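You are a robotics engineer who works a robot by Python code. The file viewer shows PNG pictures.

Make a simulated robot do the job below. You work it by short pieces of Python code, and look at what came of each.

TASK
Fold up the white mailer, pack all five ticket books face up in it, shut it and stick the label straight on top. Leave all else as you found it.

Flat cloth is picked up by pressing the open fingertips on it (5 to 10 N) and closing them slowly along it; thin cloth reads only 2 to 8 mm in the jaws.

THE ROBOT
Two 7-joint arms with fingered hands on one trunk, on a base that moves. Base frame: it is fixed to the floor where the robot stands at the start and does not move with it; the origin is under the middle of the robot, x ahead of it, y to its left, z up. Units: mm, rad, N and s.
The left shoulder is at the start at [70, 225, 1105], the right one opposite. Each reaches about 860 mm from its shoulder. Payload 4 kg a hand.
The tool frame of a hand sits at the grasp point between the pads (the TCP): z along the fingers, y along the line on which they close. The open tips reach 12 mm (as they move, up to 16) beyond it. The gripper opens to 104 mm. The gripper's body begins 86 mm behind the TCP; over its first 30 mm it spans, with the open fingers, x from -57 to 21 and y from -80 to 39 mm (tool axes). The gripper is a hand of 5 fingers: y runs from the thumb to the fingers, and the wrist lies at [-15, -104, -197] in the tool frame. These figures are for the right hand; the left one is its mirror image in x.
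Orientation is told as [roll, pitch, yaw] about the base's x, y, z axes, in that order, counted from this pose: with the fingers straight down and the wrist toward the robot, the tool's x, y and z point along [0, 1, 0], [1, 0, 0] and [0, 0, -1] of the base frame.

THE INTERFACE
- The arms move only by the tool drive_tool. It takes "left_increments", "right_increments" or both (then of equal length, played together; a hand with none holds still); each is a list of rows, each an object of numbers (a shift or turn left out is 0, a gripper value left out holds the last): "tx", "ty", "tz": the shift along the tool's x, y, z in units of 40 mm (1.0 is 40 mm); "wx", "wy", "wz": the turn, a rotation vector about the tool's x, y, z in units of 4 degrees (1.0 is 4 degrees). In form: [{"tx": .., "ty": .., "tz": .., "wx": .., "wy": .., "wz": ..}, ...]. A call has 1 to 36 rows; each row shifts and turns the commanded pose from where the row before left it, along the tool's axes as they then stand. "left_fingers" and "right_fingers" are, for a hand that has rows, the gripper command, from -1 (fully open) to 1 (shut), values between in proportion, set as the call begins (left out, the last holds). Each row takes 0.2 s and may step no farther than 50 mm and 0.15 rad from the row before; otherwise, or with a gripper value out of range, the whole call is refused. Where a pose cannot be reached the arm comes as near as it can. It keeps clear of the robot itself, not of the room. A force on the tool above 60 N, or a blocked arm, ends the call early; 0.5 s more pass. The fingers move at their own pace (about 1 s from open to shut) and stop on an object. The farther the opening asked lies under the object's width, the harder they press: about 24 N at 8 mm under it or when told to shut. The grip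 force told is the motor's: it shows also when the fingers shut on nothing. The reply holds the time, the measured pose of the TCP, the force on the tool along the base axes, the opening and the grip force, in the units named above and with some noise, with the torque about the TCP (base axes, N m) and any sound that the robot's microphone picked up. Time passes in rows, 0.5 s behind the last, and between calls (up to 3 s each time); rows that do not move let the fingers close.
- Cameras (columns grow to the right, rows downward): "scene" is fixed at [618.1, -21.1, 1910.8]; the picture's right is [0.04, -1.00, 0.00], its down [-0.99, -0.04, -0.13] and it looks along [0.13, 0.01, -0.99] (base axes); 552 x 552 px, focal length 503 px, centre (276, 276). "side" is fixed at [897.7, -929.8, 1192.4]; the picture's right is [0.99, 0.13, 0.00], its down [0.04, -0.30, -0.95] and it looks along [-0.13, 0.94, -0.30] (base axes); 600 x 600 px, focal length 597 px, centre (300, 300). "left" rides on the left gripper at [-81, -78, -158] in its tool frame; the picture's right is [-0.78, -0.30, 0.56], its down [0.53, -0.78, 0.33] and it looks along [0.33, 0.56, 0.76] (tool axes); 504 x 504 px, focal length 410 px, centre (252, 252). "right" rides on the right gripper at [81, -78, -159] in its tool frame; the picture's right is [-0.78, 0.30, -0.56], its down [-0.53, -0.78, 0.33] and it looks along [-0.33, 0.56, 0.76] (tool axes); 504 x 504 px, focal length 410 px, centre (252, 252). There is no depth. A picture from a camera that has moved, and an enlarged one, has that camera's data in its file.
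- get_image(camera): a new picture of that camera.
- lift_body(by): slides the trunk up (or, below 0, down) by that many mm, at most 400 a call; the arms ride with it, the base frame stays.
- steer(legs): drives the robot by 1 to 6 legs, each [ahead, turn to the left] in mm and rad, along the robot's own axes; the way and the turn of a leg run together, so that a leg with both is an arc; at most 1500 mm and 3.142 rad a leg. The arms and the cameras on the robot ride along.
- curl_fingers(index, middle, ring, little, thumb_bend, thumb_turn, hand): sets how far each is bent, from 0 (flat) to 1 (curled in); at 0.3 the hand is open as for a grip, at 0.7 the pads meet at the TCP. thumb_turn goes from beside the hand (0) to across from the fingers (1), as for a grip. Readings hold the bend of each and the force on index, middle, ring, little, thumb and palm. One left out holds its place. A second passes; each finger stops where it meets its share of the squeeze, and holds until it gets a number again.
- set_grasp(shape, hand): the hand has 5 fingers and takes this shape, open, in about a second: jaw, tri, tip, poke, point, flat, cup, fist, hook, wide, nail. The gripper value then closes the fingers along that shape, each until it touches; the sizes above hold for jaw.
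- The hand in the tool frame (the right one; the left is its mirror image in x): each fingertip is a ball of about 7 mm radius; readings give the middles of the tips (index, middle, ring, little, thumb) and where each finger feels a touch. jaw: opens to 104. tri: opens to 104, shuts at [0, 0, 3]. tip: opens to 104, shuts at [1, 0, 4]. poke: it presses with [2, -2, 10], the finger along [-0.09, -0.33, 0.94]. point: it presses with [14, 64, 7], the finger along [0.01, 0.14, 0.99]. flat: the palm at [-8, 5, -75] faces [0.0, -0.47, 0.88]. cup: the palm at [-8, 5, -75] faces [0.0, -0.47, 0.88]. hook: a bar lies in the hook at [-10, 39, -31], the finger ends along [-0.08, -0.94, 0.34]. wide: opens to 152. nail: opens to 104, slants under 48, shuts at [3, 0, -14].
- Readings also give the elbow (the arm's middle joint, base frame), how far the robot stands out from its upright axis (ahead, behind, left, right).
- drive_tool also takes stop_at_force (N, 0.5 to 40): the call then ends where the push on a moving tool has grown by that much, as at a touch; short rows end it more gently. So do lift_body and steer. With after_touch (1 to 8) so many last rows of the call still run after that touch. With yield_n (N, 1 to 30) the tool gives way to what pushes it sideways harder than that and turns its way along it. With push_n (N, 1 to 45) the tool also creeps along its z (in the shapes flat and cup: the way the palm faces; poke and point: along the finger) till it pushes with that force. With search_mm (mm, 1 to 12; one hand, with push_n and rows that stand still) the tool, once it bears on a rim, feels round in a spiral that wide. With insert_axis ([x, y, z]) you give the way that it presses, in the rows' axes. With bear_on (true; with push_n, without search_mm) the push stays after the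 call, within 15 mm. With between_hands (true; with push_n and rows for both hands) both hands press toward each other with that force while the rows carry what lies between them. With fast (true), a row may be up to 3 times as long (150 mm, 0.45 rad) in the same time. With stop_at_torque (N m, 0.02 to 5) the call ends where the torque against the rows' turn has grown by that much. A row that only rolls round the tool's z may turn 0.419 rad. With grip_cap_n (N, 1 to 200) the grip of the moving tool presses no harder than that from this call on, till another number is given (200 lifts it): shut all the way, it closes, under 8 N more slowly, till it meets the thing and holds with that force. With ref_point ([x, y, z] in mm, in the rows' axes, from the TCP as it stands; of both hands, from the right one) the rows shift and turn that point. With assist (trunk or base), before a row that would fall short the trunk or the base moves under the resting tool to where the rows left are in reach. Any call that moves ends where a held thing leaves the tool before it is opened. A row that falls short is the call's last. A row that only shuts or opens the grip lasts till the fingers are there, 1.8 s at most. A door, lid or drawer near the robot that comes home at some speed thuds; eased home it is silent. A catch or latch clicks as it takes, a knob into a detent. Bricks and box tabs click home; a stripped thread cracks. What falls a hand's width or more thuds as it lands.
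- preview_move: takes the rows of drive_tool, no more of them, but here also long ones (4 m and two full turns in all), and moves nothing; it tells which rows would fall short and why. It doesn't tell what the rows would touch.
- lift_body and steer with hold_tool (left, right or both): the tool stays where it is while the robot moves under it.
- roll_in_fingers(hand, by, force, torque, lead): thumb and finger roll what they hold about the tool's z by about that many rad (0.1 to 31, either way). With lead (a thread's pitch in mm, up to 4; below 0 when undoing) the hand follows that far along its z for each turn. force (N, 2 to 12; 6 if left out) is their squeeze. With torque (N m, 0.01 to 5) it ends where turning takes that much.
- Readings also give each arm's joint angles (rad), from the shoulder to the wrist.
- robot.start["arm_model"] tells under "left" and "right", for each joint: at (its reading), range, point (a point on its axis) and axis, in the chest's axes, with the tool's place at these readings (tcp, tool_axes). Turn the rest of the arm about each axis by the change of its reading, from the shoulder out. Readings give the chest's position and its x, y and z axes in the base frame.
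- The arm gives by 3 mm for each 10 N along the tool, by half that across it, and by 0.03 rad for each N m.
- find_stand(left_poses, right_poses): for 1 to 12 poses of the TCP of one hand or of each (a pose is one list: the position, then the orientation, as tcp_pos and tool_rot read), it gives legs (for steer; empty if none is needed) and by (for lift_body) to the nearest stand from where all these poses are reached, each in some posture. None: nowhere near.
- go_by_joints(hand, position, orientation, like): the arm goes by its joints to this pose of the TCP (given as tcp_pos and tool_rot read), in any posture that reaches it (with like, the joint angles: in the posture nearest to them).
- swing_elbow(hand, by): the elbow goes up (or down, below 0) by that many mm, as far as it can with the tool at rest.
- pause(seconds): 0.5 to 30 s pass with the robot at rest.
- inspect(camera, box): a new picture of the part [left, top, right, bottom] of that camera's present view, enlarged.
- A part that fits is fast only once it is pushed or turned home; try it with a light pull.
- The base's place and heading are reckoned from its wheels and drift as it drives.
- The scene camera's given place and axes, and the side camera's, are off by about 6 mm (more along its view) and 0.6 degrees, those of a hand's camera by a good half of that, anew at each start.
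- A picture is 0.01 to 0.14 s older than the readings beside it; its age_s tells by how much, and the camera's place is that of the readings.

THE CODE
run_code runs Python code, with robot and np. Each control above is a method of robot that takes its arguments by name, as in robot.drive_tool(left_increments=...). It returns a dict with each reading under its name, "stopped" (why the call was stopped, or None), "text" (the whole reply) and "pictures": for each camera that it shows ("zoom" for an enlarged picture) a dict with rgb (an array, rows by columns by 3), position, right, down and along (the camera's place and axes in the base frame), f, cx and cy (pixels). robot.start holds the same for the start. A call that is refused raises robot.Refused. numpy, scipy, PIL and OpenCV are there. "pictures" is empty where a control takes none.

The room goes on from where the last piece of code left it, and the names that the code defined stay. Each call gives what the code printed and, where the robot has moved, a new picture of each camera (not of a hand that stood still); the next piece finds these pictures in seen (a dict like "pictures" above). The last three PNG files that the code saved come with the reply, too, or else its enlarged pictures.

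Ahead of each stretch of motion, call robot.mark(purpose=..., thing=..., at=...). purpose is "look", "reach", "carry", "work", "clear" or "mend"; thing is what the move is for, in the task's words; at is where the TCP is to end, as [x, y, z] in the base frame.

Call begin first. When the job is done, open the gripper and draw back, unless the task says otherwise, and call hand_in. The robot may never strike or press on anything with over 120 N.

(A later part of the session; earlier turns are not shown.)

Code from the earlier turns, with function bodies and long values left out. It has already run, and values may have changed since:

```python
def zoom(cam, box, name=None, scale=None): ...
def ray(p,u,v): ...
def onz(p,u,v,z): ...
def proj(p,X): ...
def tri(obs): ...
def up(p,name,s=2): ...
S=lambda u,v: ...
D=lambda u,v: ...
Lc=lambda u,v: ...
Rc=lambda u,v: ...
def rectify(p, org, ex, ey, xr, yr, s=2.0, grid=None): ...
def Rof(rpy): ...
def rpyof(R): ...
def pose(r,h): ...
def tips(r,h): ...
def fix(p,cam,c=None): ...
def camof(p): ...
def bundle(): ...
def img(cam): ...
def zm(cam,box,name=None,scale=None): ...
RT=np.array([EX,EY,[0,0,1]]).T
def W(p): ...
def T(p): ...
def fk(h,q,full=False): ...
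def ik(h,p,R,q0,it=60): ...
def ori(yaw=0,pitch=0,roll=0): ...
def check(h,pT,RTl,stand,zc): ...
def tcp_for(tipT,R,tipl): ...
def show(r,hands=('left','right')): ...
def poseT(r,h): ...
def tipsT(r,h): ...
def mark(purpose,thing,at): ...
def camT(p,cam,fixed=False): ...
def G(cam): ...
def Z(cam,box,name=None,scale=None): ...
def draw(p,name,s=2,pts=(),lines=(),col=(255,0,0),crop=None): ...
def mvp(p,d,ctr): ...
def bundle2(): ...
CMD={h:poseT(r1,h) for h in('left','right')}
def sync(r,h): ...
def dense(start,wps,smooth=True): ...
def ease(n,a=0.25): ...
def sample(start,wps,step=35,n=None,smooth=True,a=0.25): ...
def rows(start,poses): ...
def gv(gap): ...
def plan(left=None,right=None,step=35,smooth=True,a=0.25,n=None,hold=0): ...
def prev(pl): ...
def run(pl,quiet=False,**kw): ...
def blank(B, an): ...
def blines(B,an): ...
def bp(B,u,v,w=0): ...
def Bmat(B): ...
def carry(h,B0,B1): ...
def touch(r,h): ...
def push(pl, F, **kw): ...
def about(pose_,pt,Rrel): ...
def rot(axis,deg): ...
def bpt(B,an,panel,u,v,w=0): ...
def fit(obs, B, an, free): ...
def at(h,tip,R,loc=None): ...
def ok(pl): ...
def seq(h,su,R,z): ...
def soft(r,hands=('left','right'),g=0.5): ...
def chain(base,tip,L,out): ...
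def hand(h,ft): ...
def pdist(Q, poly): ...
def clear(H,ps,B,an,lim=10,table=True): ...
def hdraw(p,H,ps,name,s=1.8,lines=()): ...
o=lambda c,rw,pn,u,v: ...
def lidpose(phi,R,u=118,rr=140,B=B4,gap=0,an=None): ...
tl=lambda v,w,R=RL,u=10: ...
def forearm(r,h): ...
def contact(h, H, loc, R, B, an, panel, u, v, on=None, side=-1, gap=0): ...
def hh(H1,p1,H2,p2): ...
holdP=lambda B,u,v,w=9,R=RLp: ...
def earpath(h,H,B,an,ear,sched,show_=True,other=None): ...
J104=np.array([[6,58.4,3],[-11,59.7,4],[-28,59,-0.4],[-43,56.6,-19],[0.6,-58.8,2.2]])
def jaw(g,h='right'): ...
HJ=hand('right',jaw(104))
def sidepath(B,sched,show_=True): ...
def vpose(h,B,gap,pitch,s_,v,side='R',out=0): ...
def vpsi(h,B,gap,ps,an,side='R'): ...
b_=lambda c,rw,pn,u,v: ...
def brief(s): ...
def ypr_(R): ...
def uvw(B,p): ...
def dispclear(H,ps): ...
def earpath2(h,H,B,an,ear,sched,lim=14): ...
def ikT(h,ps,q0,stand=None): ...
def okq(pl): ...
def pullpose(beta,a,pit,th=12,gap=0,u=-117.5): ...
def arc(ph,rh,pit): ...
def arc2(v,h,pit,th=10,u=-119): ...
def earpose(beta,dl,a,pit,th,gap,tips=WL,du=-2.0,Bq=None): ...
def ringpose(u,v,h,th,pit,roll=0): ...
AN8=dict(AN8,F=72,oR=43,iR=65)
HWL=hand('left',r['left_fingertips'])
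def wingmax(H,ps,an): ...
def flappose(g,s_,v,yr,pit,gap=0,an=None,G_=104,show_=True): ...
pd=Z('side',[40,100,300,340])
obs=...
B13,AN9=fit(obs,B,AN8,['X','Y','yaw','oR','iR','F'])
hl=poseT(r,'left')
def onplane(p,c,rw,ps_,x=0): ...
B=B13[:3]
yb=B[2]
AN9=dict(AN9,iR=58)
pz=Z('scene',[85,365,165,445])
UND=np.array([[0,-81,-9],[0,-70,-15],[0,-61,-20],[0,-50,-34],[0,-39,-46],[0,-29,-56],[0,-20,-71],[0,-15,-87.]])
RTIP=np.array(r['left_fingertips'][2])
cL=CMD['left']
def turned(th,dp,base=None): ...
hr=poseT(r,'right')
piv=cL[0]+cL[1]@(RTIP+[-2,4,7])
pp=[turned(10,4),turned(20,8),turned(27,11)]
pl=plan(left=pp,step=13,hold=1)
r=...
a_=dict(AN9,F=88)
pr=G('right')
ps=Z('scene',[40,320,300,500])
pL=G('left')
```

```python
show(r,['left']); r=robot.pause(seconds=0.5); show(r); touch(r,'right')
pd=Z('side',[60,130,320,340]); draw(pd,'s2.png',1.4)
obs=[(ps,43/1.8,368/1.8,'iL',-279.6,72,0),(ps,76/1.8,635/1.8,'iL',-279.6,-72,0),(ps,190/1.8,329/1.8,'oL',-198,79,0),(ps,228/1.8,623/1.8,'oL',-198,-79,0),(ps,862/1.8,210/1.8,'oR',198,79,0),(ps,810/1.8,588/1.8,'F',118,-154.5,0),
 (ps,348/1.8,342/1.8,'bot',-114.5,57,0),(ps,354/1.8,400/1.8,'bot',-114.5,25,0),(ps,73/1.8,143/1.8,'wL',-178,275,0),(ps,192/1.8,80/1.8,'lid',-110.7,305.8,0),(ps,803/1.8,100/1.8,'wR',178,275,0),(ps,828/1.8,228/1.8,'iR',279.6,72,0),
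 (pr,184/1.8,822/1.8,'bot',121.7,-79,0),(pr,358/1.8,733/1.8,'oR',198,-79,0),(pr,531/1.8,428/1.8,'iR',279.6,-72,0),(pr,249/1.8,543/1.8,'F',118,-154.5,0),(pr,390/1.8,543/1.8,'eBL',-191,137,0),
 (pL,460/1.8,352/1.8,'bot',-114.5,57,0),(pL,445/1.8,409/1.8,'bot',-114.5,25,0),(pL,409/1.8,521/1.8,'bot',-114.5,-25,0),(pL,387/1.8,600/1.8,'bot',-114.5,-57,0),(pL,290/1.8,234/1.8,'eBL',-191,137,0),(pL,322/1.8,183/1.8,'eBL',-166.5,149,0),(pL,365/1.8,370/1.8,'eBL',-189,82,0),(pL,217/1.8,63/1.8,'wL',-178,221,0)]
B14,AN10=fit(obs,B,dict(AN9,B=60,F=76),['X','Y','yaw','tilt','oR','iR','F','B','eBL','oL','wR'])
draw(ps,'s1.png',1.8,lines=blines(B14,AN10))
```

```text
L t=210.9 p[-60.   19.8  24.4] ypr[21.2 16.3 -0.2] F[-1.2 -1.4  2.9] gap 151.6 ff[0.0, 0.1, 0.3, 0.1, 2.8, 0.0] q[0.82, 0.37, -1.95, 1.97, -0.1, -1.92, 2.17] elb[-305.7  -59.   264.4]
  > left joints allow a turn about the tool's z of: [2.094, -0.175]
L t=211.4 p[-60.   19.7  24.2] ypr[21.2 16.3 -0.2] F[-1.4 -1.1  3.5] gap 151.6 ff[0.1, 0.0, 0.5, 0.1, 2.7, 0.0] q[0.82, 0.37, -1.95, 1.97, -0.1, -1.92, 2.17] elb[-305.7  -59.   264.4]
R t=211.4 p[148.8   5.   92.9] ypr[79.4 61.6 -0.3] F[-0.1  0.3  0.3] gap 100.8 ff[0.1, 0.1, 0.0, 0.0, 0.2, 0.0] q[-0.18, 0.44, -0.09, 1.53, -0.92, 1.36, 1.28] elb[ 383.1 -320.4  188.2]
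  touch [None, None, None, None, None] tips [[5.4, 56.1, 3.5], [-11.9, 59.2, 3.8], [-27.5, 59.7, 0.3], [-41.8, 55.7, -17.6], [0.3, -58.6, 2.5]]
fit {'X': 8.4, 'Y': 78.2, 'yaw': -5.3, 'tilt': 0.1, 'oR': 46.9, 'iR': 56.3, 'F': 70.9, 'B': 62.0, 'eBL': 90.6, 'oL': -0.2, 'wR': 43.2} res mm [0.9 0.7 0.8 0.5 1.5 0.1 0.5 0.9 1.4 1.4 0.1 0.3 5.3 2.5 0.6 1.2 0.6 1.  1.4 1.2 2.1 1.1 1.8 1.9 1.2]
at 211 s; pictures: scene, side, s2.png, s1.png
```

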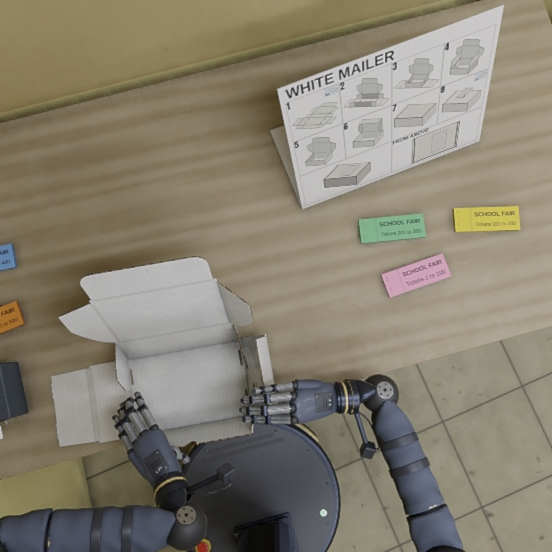

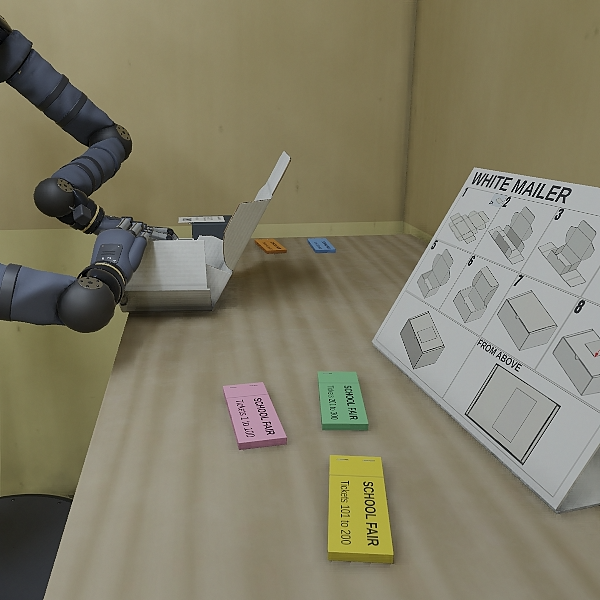

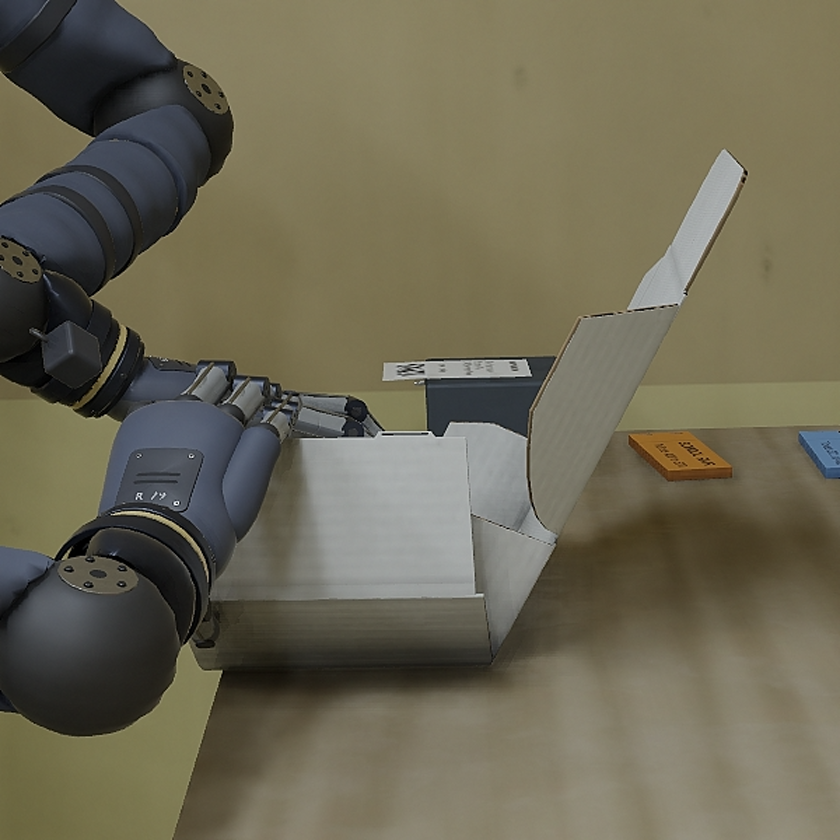

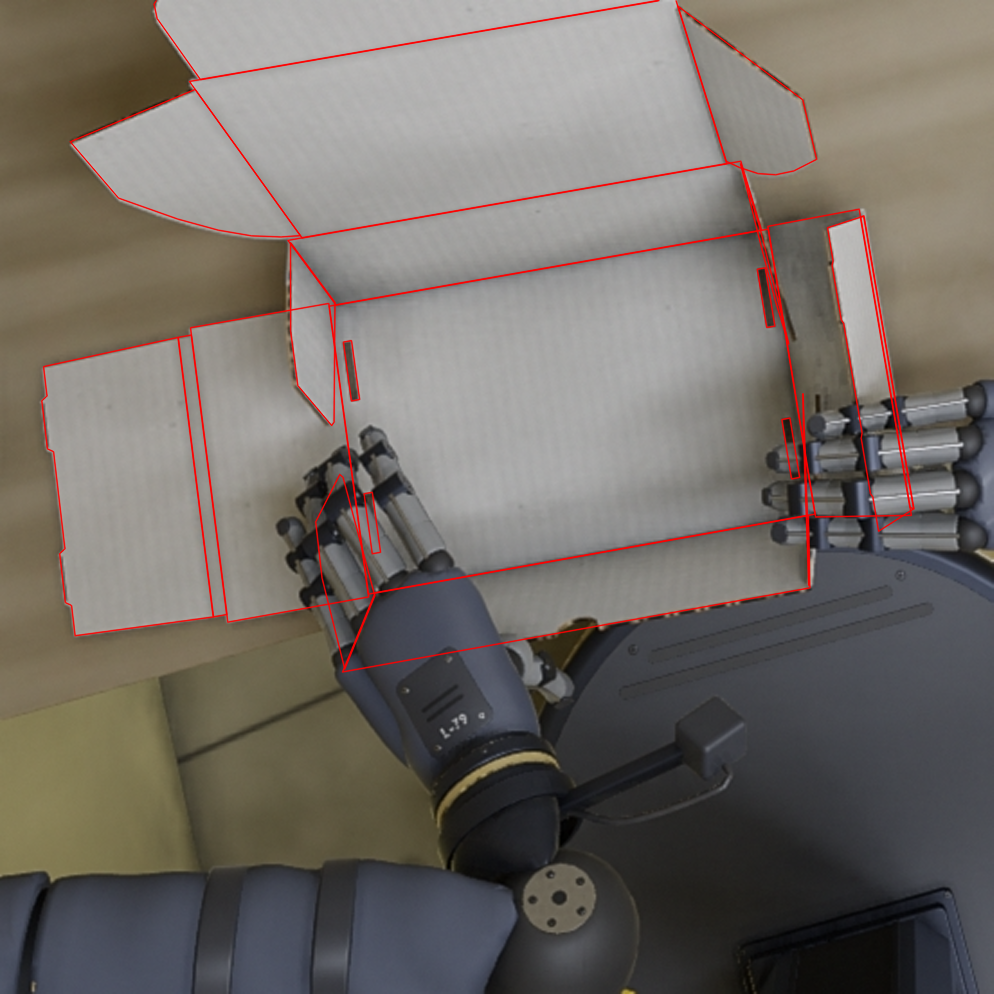

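```python
B=tuple(B14[:3]); yb=B[2]; AN=dict(AN10,F=72,oL=0,eFL=89,eFR=82,eBR=84)
def ux(): return bp((0,0,B[2]),1,0,0)
def pinch(beta,a=41,b=50,lean=35,pre=0,du=-1.5,back=0):
    an=dict(AN,B=beta,eBL=90); R=rot(ux(),lean-(90-beta))@ori(B[2]-90,0)
    p=bpt(B,an,'eBL',-(117.5+a),77.5+b)+ux()*du; hinge=bp(B,-119,77.5,1.5); d=(hinge-p); d-=ux()*(d@ux()); d/=np.linalg.norm(d)
    return (p+d*pre-R[:,2]*(back+3),R)
HL0=hand('left',jaw(3,'left')); HL46=hand('left',jaw(46,'left'))
for be in (62,75,91):
    ps_=pinch(be); print(be,uvw(B,ps_[0]),[c for c in clear(HL0,ps_,B,dict(AN,B=be),16) if c[1]!='eBL'],dispclear(HL0,ps_),ikT('left',ps_,[1.5,0.5,-2.4,1.5,-0.3,0.3,1.4])[::3])
print(clear(HL46,pinch(62),B,AN,16))
sync(r,'left'); c0=CMD['left']; tipL=np.array(r['left_fingertips'][2]); tp0=uvw(B,c0[0]+c0[1]@tipL); print(tp0)
w1=[at('left',bp(B,tp0[0],tp0[1]-4,tp0[2]+18),ori(20,13),tipL),at('left',bp(B,tp0[0]-2,tp0[1]-4,tp0[2]+42),ori(10,4),tipL),at('left',bp(B,-118,10,122),ori(-10,3),tipL)]
p1=plan(left=w1,step=28)
for ps_ in p1['left']:
    Q=np.array([uvw(B,ps_[0]+ps_[1]@x) for x in UND]); print(np.round(Q[0]),np.round(np.interp(76,Q[:,2],Q[:,1])),[c for c in clear(HWL,ps_,B,AN,10) if c[2][0]!='T'])
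P0=pinch(62); 
for dp in (0,8,-8,14):
    w2=[(bp(B,-116,8,128),ori(-45,dp)),(pinch(62,back=62)[0],pinch(62)[1]),P0]
    p2=sample(w1[-1],w2,30); print(dp,len(p2),okq({'left':p1['left']+p2+sample(P0,[pinch(75),pinch(91)],30)}))
```

```text
62 [-119.    64.4   67.9] [(7.7, 'lid', 'L3', [-107, 164, 15]), (8.1, 'wL', 'L3', [-107, 164, 15]), (10.3, 'B', 'L3', [-107, 164, 15])] (153, 'cam') (array([ 1. ,  0.7, -1.4,  1.5, -1.4,  0.9,  2. ]), np.float64(0.989471386133737))
75 [-119.    49.8   63.2] [(7.7, 'lid', 'L3', [-107, 164, 15]), (8.1, 'wL', 'L3', [-107, 164, 15]), (10.3, 'B', 'L3', [-107, 164, 15])] (136, 'cam') (array([ 1.1,  0.8, -1.7,  1.7, -1.6,  0.5,  2.1]), np.float64(0.780974028586755))
91 [-119.    33.9   53.2] [(7.7, 'lid', 'L3', [-107, 164, 15]), (8.1, 'wL', 'L3', [-107, 164, 15]), (10.3, 'B', 'L3', [-107, 164, 15])] (120, 'wrist') (array([ 1. ,  0.9, -1.7,  1.9,  0.7, -0.3, -0.5]), np.float64(0.6343418562628422))
[(7.2, 'lid', 'L3', [-86, 164, 15]), (10.1, 'B', 'L3', [-86, 164, 15])]
[-121.4   -9.    63. ]
[ -28. -142.   28.] -113.0 [(4.0, 'eFL', 'R3', [-203, -136, 0])]
[ -35. -153.   56.] -133.0 []
[ -48. -162.   79.] -162.0 []
[ -63. -165.   92.] -165.0 []
[ -78. -165.  100.] -165.0 []
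[ -95. -160.  105.] -160.0 []
[-104. -156.  106.] -156.0 []
0 17 (True, 'every row is in reach')
8 17 (True, 'every row is in reach')
-8 17 (True, 'every row is in reach')
14 17 (True, 'every row is in reach')
at 211 s; pictures: scene, side
```

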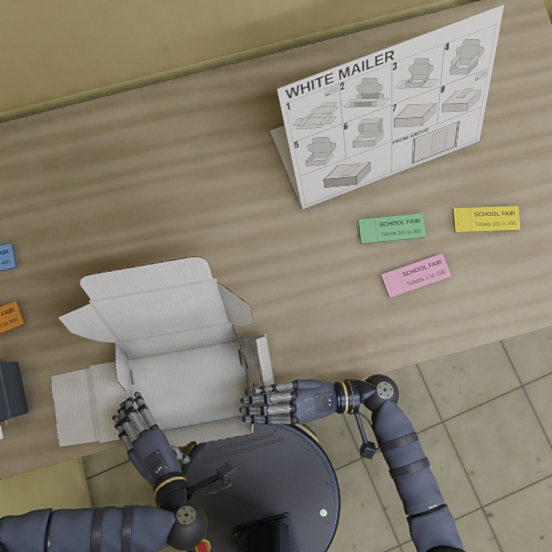

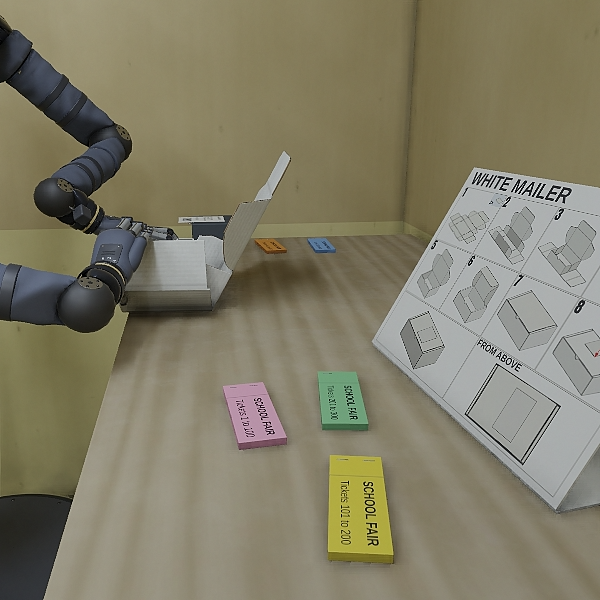

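```python
gw=lambda gap:float(np.clip(1-2*gap/152,-1,1))
mark('mend','white mailer, back-left ear',P0[0]); r=run(plan(left=w1,step=26,a=0.2))
pre=pinch(62,back=58)
w2=[(bp(B,-116,10,130),ori(-45,4)),pre]
pl=plan(left=w2,step=34); print([clear(HL46,p_,B,AN,12) for p_ in pl['left']])
if ok(pl): r=run(pl,left_fingers=gw(46)); touch(r,'left')
ps=Z('scene',[30,250,310,490]); pL=G('left'); pr=G('right')
draw(ps,'s1.png',1.8,lines=blines(B,AN)); draw(pL,'s0.png',1.8,lines=blines(B,AN)); draw(pr,'s2.png',1.8,lines=blines(B,AN))
```

```text
L t=213.8 p[-95.8  11.6 101.5] ypr[-10.    3.1   0.1] F[-0.1  0.3 -0.1] gap 151.6 ff[0.0, 0.0, 0.0, 0.0, 0.0, 0.0] q[1.14, 0.78, -1.97, 2.37, 0.12, -1.4, 1.72] elb[-420.8  -58.8  375. ]
  > left joints allow a turn about the tool's z of: [1.222, -1.222]
   off [-0.6 -1.1 -0.1] [0.1 0.1 0. ]
[[], [], [], [], [], [], [], [], [], [], [], [], []]
13 rows ok
L t=218.3 p[-106.7  146.1  126.3] ypr[-95.5  -0.2   6.9] F[-0.2 -0.2  0.5] gap 46.7 ff[0.0, 0.0, 0.0, 0.0, 0.0, 0.0] q[0.93, 0.76, -1.18, 1.67, 1.58, -1.05, -1.01] elb[-422.   -72.3  343.7]
  > left joints allow a turn about the tool's z of: [2.618, -2.793]
   off [-1.9 -0.1  0.9] [-0.   0.2 -0.2]
  touch [None, None, None, None, None] tips [[-5.8, 30.8, 4.0], [10.8, 30.2, 4.0], [26.6, 30.4, 0.2], [42.0, 32.7, -11.4], [0.0, -31.7, 2.8]]
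at 218 s; pictures: scene, left, side, s1.png, s0.png, s2.png
```

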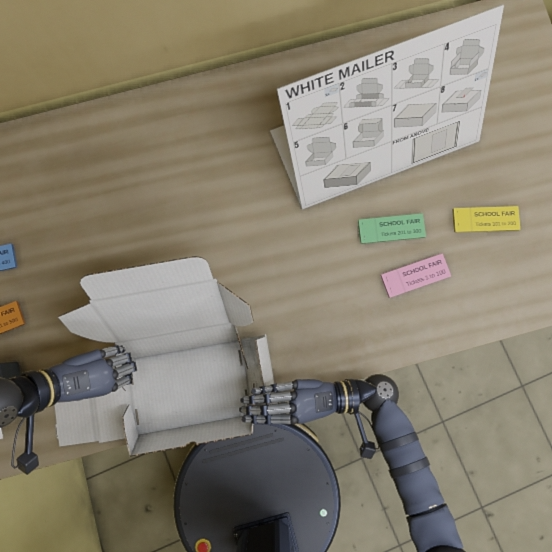

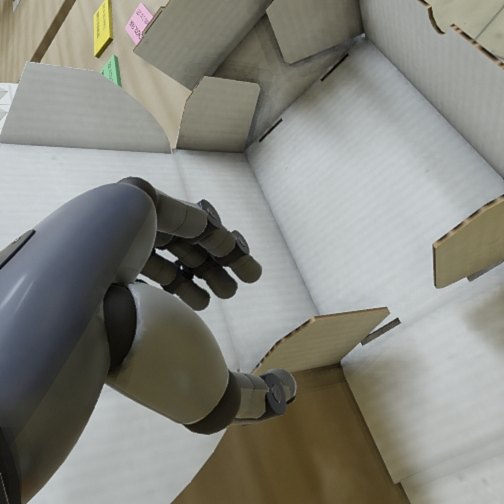

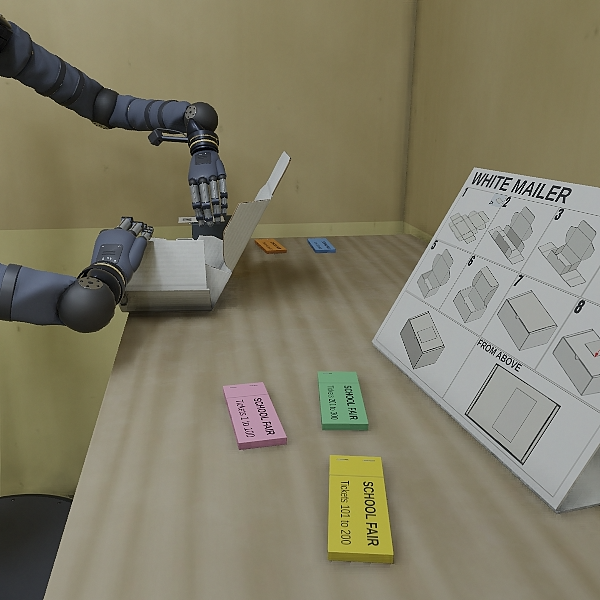

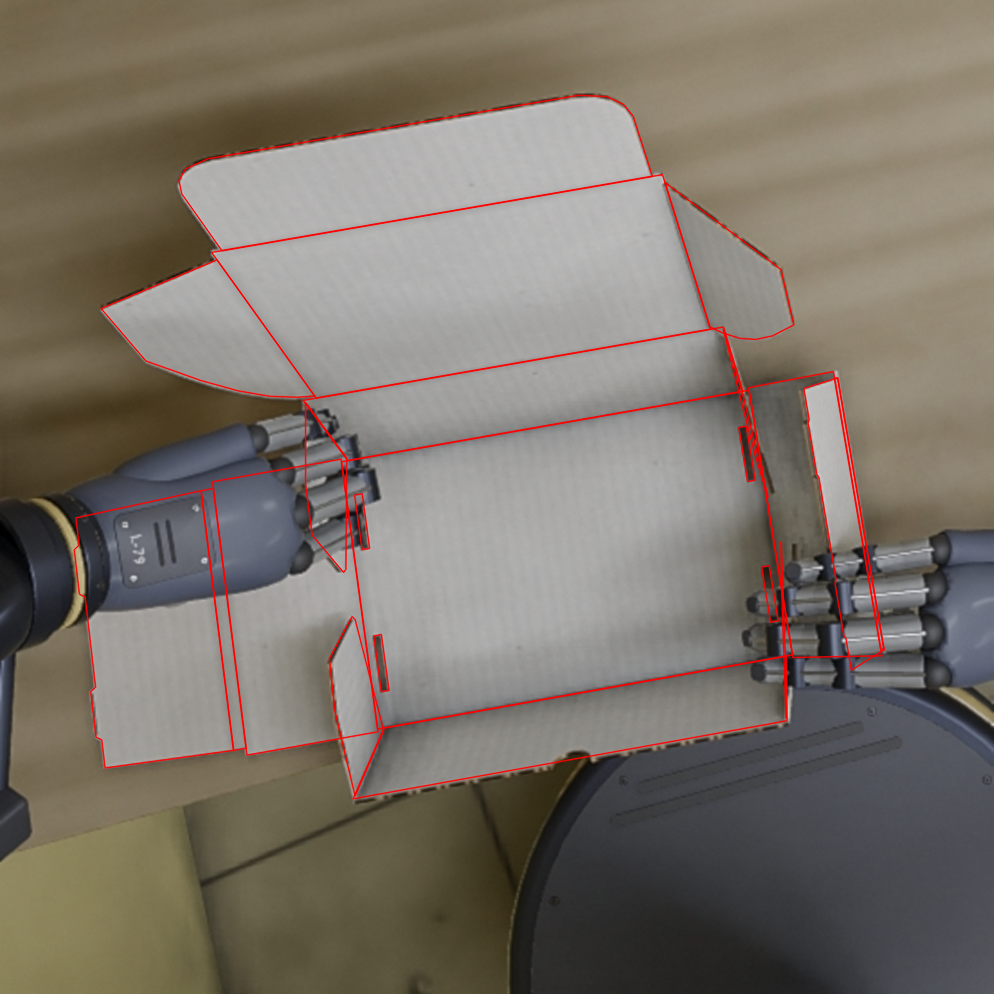

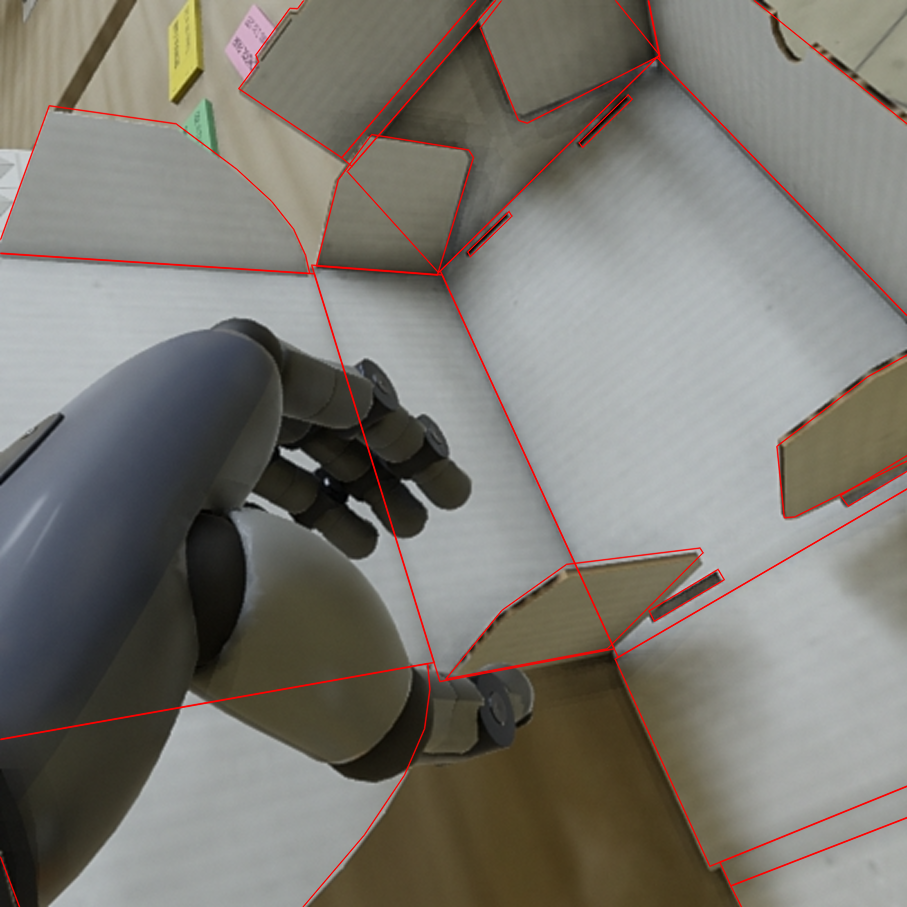

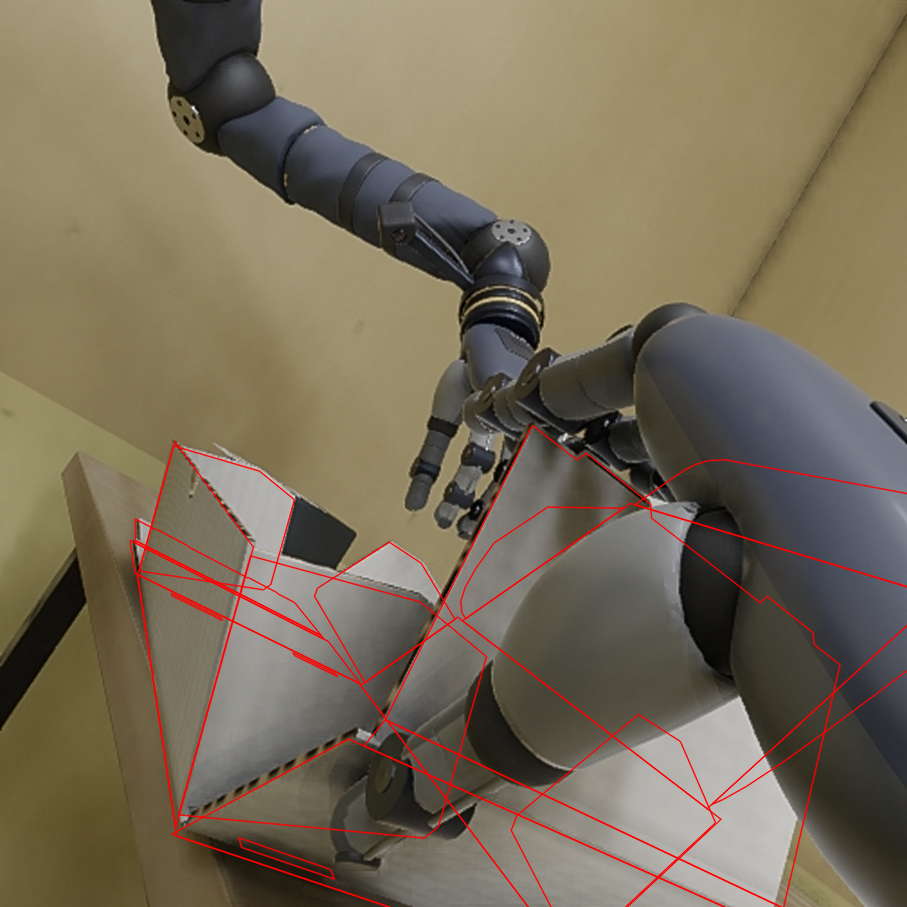

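```python
AN['F']=70.5; soft(r,['left'])
def flappose(g,s_,v,yr,pit,gap=0,an=None,G_=104,show_=True):
    an=dict(an or AN,oR=g); H=hand('right',jaw(G_)); R=ori(B[2]+yr,pit)
    ps=contact('right',H,jaw(G_)[4],R,B,an,'oR',121.7+s_,v,on=['oR','rR'],gap=gap)
    if show_: print(g,'thumb',uvw(B,ps[0]+R@jaw(G_)[4]),[c for c in clear(H,ps,B,an,12)])
    return ps
print('now',uvw(B,CMD['right'][0]+CMD['right'][1]@J104[4]),clear(HJ,CMD['right'],B,AN,12))
A0=flappose(47,68,-50,88,62,6); A1=flappose(47,66,-28,90,62,4)
pl=plan(left=[pinch(62)],right=[A0,A1],step=14)
if ok(pl):
    mark('reach','white mailer, back-left ear',pinch(62)[0]); r=run(pl)
    r=run({'left':[CMD['left']]*4},left_fingers=1.0,grip_cap_n=20); touch(r,'left'); print(r['left_grip_force'] if 'left_grip_force' in r else [k for k in r if 'grip' in k])
ps=Z('scene',[30,250,310,490]); pL=G('left')
draw(ps,'s1.png',1.8,lines=blines(B,AN)); draw(pL,'s0.png',1.8,lines=blines(B,AN))
```

```text
now [173.  -63.9  40.4] [(1.3, 'iR', 'I1', [290, -71, -2]), (1.3, 'oR', 'T3', [185, -64, -11]), (7.3, 'rR', 'T3', [182, -64, -3])]
47 thumb [179.4 -50.   40.7] [(-1.5, 'iR', 'I2', [290, -57, 0]), (6.0, 'oR', 'T3', [190, -50, -16]), (8.1, 'rR', 'T3', [183, -50, -10])]
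47 thumb [176.6 -28.   40.6] [(-1.2, 'iR', 'I2', [290, -36, 2]), (4.0, 'oR', 'T3', [188, -28, -14]), (7.5, 'rR', 'T3', [183, -28, -7])]
5 rows ok
L t=219.7 p[-103.7  152.8   67.4] ypr[-95.4  -0.2   6.9] F[-1.1 -0.4  0.2] gap 46.7 ff[0.0, 0.1, 0.0, 0.0, 0.0, 0.0] q[0.86, 0.7, -1.2, 1.53, 1.56, -0.98, -1.13] elb[-402.   -78.5  319.7]
R t=219.7 p[153.7  36.8  94. ] ypr[85.  62.  -0.2] F[ 0.1  0.9 -0.1] gap 100.8 ff[0.0, 0.1, 0.0, 0.0, 0.0, 0.0] q[0.0, 0.46, -0.16, 1.36, -0.92, 1.48, 1.29] elb[ 386.7 -265.5  188.7]
  > left joints allow a turn about the tool's z of: [2.443, -3.142]
  > right joints allow a turn about the tool's z of: [1.571, -6.283]
   off [ 0.4 -0.5 -0.5] [-0.1  0.2 -0.1]
   off [-2.5 -0.2  0.5] [ 0.1 -0.   0.1]
L t=222.4 p[-103.8  153.1   67. ] ypr[-95.3  -0.2   6.8] F[ 0.5 -0.9  0.3] gap 0.0 ff[11.1, 5.4, 1.6, 0.1, 17.8, 0.1] q[0.86, 0.7, -1.2, 1.53, 1.56, -0.98, -1.13] elb[-404.2  -76.1  318.5]
  > left joints allow a turn about the tool's z of: [2.443, -3.142]
   off [ 0.3 -0.2 -0.9] [-0.2  0.2  0. ]
  touch [[-1.7, -4.3, 0.5], [0.2, -5.4, -0.9], [-1.0, -5.0, -1.2], None, [-0.1, 4.8, -0.2]] tips [[-4.9, 7.8, 3.3], [9.7, 5.7, 4.0], [27.1, 3.7, 0.0], [43.5, 3.7, -11.6], [-0.3, -4.6, 3.4]]
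['left_gripper_force', 'right_gripper_force']
at 223 s; pictures: scene, right, left, side, s1.png, s0.png
```

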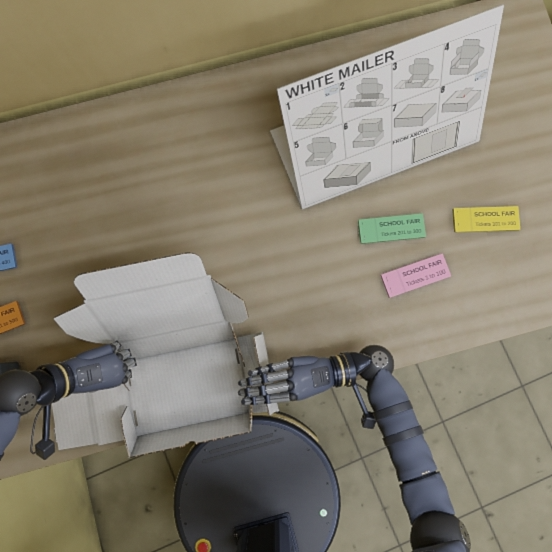

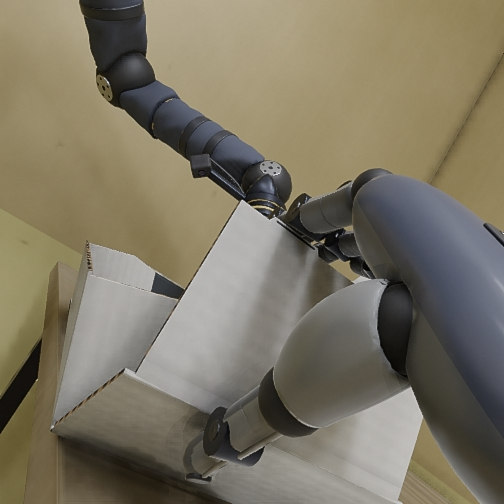

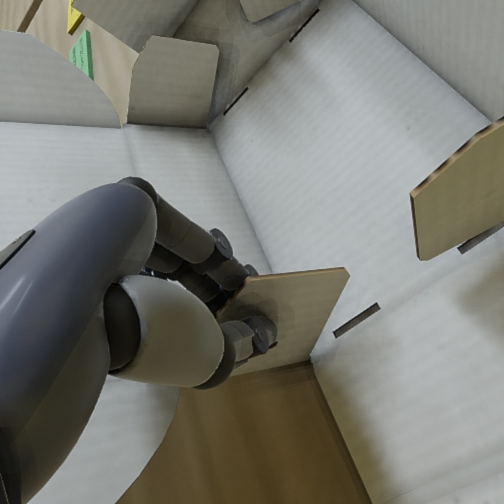

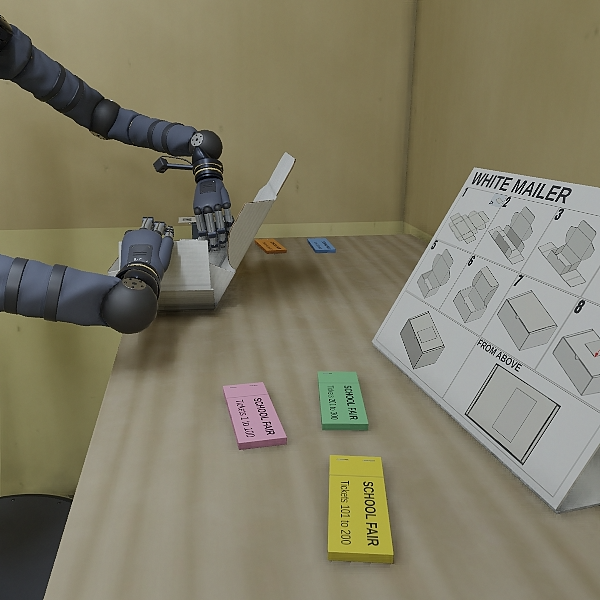

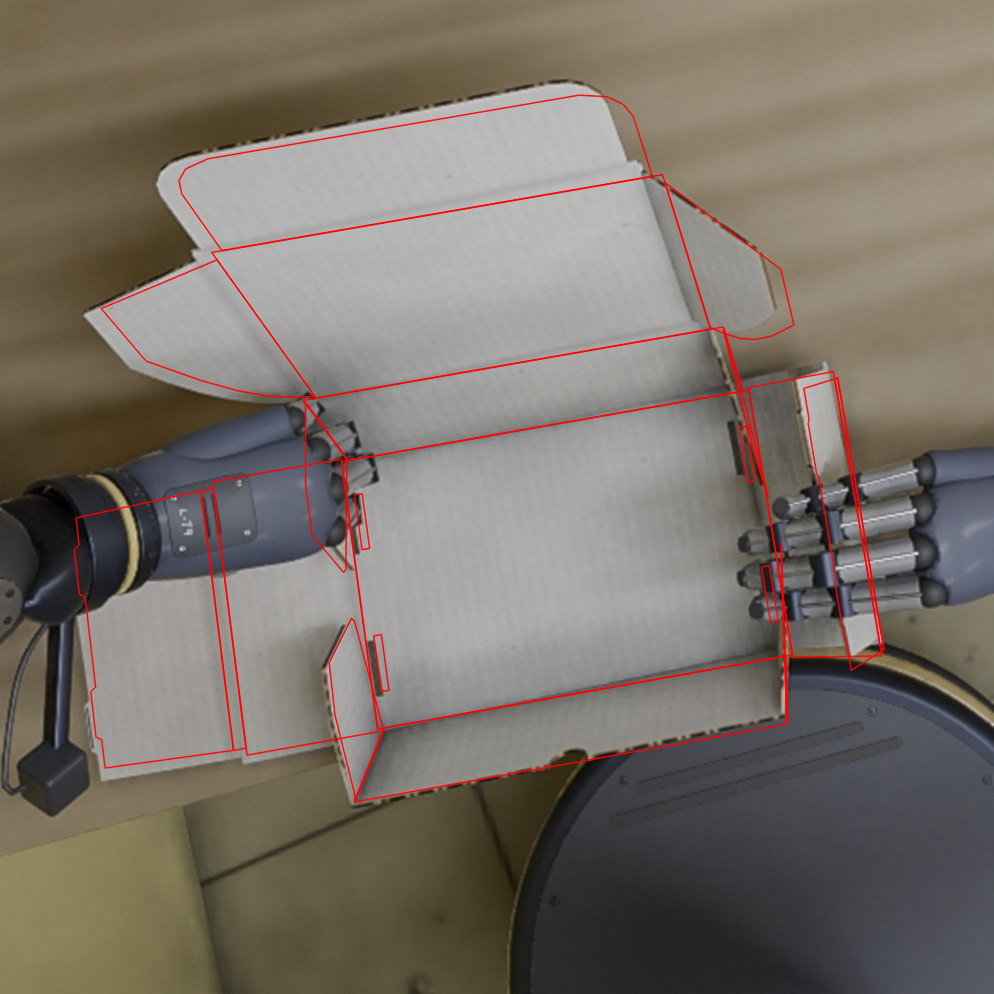

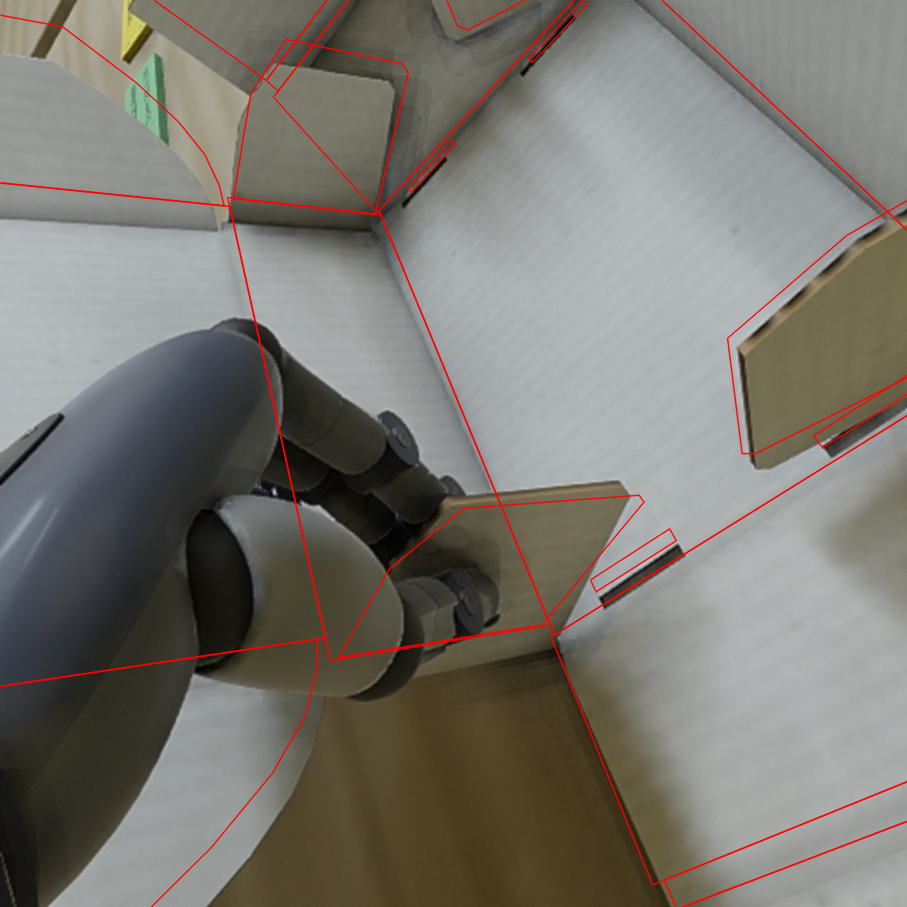

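```python
pr=G('right')
obs=[(ps,102/1.8,780/1.8,'iL',-279.6,-72,0),(ps,243/1.8,763/1.8,'oL',-198,-79,0),(ps,826/1.8,363/1.8,'oR',198,79,0),(ps,786/1.8,716/1.8,'F',118,-154.5,0),(ps,353/1.8,806/1.8,'F',-118,-154.5,0),
 (ps,371/1.8,642/1.8,'bot',-114.5,-25,0),(ps,378/1.8,695/1.8,'bot',-114.5,-57,0),(ps,731/1.8,421/1.8,'bot',114.5,57,0),(ps,84/1.8,314/1.8,'wL',-178,275,0),(ps,193/1.8,252/1.8,'lid',-110.7,305.8,0),(ps,640/1.8,162/1.8,'lid',110.7,305.8,0),(ps,795/1.8,380/1.8,'iR',279.6,72,0),
 (pL,602/1.8,602/1.8,'bot',-114.5,57,0),(pL,681/1.8,550/1.8,'bot',-114.5,25,0),(pL,829/1.8,451/1.8,'bot',-114.5,-25,0),(pL,404/1.8,205/1.8,'bot',114.5,57,0),(pL,445/1.8,160/1.8,'bot',114.5,25,0),(pL,523/1.8,73/1.8,'bot',114.5,-25,0),(pL,625/1.8,484/1.8,'eBL',-189,82,0),(pL,440/1.8,500/1.8,'eBL',-191,137,0),(pL,741/1.8,350/1.8,'eFL',-191,-137,0),
 (pr,53,429,'bot',121.7,-79,0),(pr,128,370,'oR',198,-79,0),(pr,243,201,'iR',279.6,-72,0),(pr,89,275,'F',118,-154.5,0)]
B15,AN11=fit(obs,B,AN,['X','Y','yaw','tilt','oR','iR','F','B','eBL'])
B=tuple(B15[:3]); yb=B[2]; AN=AN11
print('left TCP in ear frame',(np.linalg.inv(blank(B,AN)[1]['eBL'])@np.r_[poseT(r,'left')[0],1])[:3]+[117.5,-77.5,0])
print('now',uvw(B,tipsT(r,'right')[4]),clear(HJ,poseT(r,'right'),B,AN,12))
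for g,s_,pit in[(47,64,62),(56,62,60),(66,59,58),(76,56,56),(87,54,54)]: flappose(g,s_,-30,90,pit,0)
for g,p_,s_ in[(104,54,54),(80,50,54),(70,46,54),(56,42,54),(56,35,54),(56,28,53),(56,15,51),(56,-5,48),(35,-5,40),(20,-5,32),(10,-5,28)]:
    ps_=vpose('right',B,g,p_,s_,-30); print(g,p_,s_,vpsi('right',B,g,ps_,dict(AN,oR=90,B=90,F=90,eFR=90,eBR=90)))
```

```text
fit {'X': 4.0, 'Y': 81.0, 'yaw': -3.6, 'tilt': 0.4, 'oR': 45.8, 'iR': 55.8, 'F': 70.8, 'B': 60.7, 'eBL': 99.0} res mm [0.6 0.9 3.2 2.  1.1 2.3 1.6 1.3 1.2 1.1 0.5 1.1 0.4 1.1 0.3 0.3 2.4 0.6 1.3 2.8 0.8 5.5 2.7 1.6 1.4]
left TCP in ear frame [-43.1  51.1  -1.4]
now [177.4 -35.3  40.9] [(-0.4, 'iR', 'I1', [291, -44, -4]), (3.3, 'oR', 'T3', [189, -36, -13]), (6.1, 'rR', 'T3', [184, -36, -7])]
47 thumb [172.3 -30.   41.8] [(-0.5, 'iR', 'I1', [291, -38, -2]), (0.0, 'oR', 'T3', [186, -30, -10]), (6.0, 'rR', 'T3', [186, -30, -10])]
56 thumb [164.2 -30.   47.6] [(-0.1, 'iR', 'I2', [290, -38, -5]), (-0.0, 'oR', 'T3', [184, -30, -9]), (7.7, 'rR', 'T3', [181, -30, -2])]
66 thumb [154.4 -30.   51.5] [(0.0, 'oR', 'T3', [181, -30, -10]), (1.0, 'iR', 'I2', [292, -36, -1]), (10.2, 'rR', 'T3', [178, -30, 0])]
76 thumb [144.5 -30.   53.5] [(-0.0, 'oR', 'T3', [178, -30, -10]), (3.2, 'iR', 'I3', [292, -36, -7]), (8.6, 'eFR', 'T3', [183, -111, -18])]
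87 thumb [134.  -30.   54.9] [(-1.8, 'eFR', 'T3', [182, -112, -8]), (0.0, 'oR', 'T3', [176, -30, -9]), (10.5, 'iR', 'I3', [291, -35, -17])]
104 54 54 (40, ('I3', [289, -36, -5]), [(-0.6, 'iR', 'I3', [289, -36, -5]), (-0.0, 'oR', 'T3', [176, -30, -9]), (2.9, 'wR', 'palm', [194, 230, 6]), (4.2, 'eFR', 'T3', [165, -132, -14])])
80 50 54 (54, ('M3', [270, -19, -6]), [(-2.3, 'iR', 'M3', [270, -19, -6]), (-0.0, 'oR', 'T3', [176, -30, -9]), (3.4, 'wR', 'palm', [194, 224, 6]), (4.2, 'eFR', 'T3', [165, -132, -14])])
70 46 54 (64, ('M3', [261, -19, -8]), [(-0.1, 'iR', 'M3', [261, -19, -8]), (-0.0, 'oR', 'T3', [176, -30, -9]), (2.4, 'wR', 'palm', [192, 223, 8]), (4.2, 'eFR', 'T3', [165, -132, -14])])
56 42 54 (74, ('M3', [248, -19, -7]), [(-1.3, 'iR', 'M3', [248, -19, -7]), (-0.0, 'oR', 'T3', [176, -30, -9]), (2.2, 'wR', 'palm', [191, 220, 9]), (4.2, 'eFR', 'T3', [165, -132, -14])])
56 35 54 (84, ('M3', [250, -19, -7]), [(-0.8, 'iR', 'M3', [250, -19, -7]), (-0.0, 'oR', 'T3', [176, -30, -9]), (2.6, 'wR', 'palm', [189, 223, 13]), (4.2, 'eFR', 'T3', [165, -132, -14])])
56 28 53 (94, ('M3', [253, -19, -7]), [(-0.8, 'iR', 'M3', [253, -19, -7]), (-0.0, 'oR', 'T3', [175, -30, -9]), (3.9, 'wR', 'palm', [193, 226, 14]), (4.2, 'eFR', 'T3', [165, -130, -14])])
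56 15 51 (110, ('M3', [259, -19, -7]), [(-1.5, 'iR', 'M3', [259, -19, -7]), (-0.0, 'oR', 'T3', [173, -30, -9]), (4.2, 'eFR', 'T3', [165, -128, -14]), (5.9, 'wR', 'palm', [193, 235, 18])])
56 -5 48 (132, ('M3', [271, -19, -8]), [(-0.5, 'iR', 'M3', [271, -19, -8]), (-0.0, 'oR', 'T3', [170, -30, -9]), (4.2, 'eFR', 'T3', [165, -126, -14]), (7.1, 'wR', 'wrist', [209, 292, 36])])
35 -5 40 (150, ('M3', [259, -19, -7]), [(-1.3, 'iR', 'M3', [259, -19, -7]), (-0.0, 'oR', 'T3', [162, -30, -9]), (4.2, 'eFR', 'T3', [165, -117, -14]), (5.9, 'wR', 'wrist', [216, 285, 29])])
20 -5 32 (168, ('M3', [257, -19, -7]), [(-0.8, 'iR', 'M3', [257, -19, -7]), (-0.0, 'oR', 'T3', [154, -30, -9]), (4.2, 'eFR', 'T3', [165, -109, -14]), (6.8, 'wR', 'wrist', [222, 277, 23])])
10 -5 28 (180, ('M3', [257, -19, -8]), [(-0.1, 'iR', 'M3', [257, -19, -8]), (-0.0, 'oR', 'T3', [150, -30, -9]), (3.0, 'eFR', 'M3', [176, -102, 11]), (6.2, 'eBR', 'R3', [198, 106, 12]), (7.7, 'wR', 'palm', [192, 225, 23])])
at 223 s; pictures: none, as the robot has not moved
```

```python
L0=CMD['left']
def wallpose(dbeta,pre):
    hg=bp(B,-119,77.5,1.5); d=hg-L0[0]; d-=ux()*(d@ux()); d/=np.linalg.norm(d)
    return about((L0[0]+d*pre,L0[1]),hg,rot(ux(),dbeta))
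VV=-36
mark('work','white mailer, right side wall',flappose(87,54,VV,90,54,show_=False)[0])
pp=[flappose(g,s_,VV,90,pit,0,show_=False) for g,s_,pit in[(47,65,62),(56,62,60),(66,59,58),(76,56,56),(86,54,54)]]
r=run({'left':[wallpose(0,2),wallpose(0,3.5)]})
if 3.5<(np.array(r['left_ft_force'])@RT)[2]<14:
    pl=plan(right=pp,step=7,hold=1)
    if ok(pl): r=run(pl); touch(r,'right'); show(r,['left'])
a_=dict(AN,oR=86,iR=60)
ps=Z('scene',[30,250,310,490]); pL=G('left'); pr=G('right')
draw(ps,'s1.png',1.8,lines=blines(B,a_)); draw(pL,'s0.png',1.8,lines=blines(B,a_)); draw(pr,'s2.png',1.8,lines=blines(B,a_))
```

```text
L t=223.0 p[-103.7  152.7   65.6] ypr[-95.4  -0.2   6.9] F[ 0.8 -1.5  2.9] gap 0.0 ff[11.6, 5.4, 1.3, 0.0, 18.5, 0.0] q[0.85, 0.7, -1.2, 1.52, 1.56, -0.98, -1.13] elb[-403.9  -75.8  318.5]
  > left joints allow a turn about the tool's z of: [2.443, -3.142]
   off [ 0.4 -1.2  1.2] [-0.1  0.2 -0.1]
at 223 s; pictures: scene, side, s1.png, s0.png, s2.png
```

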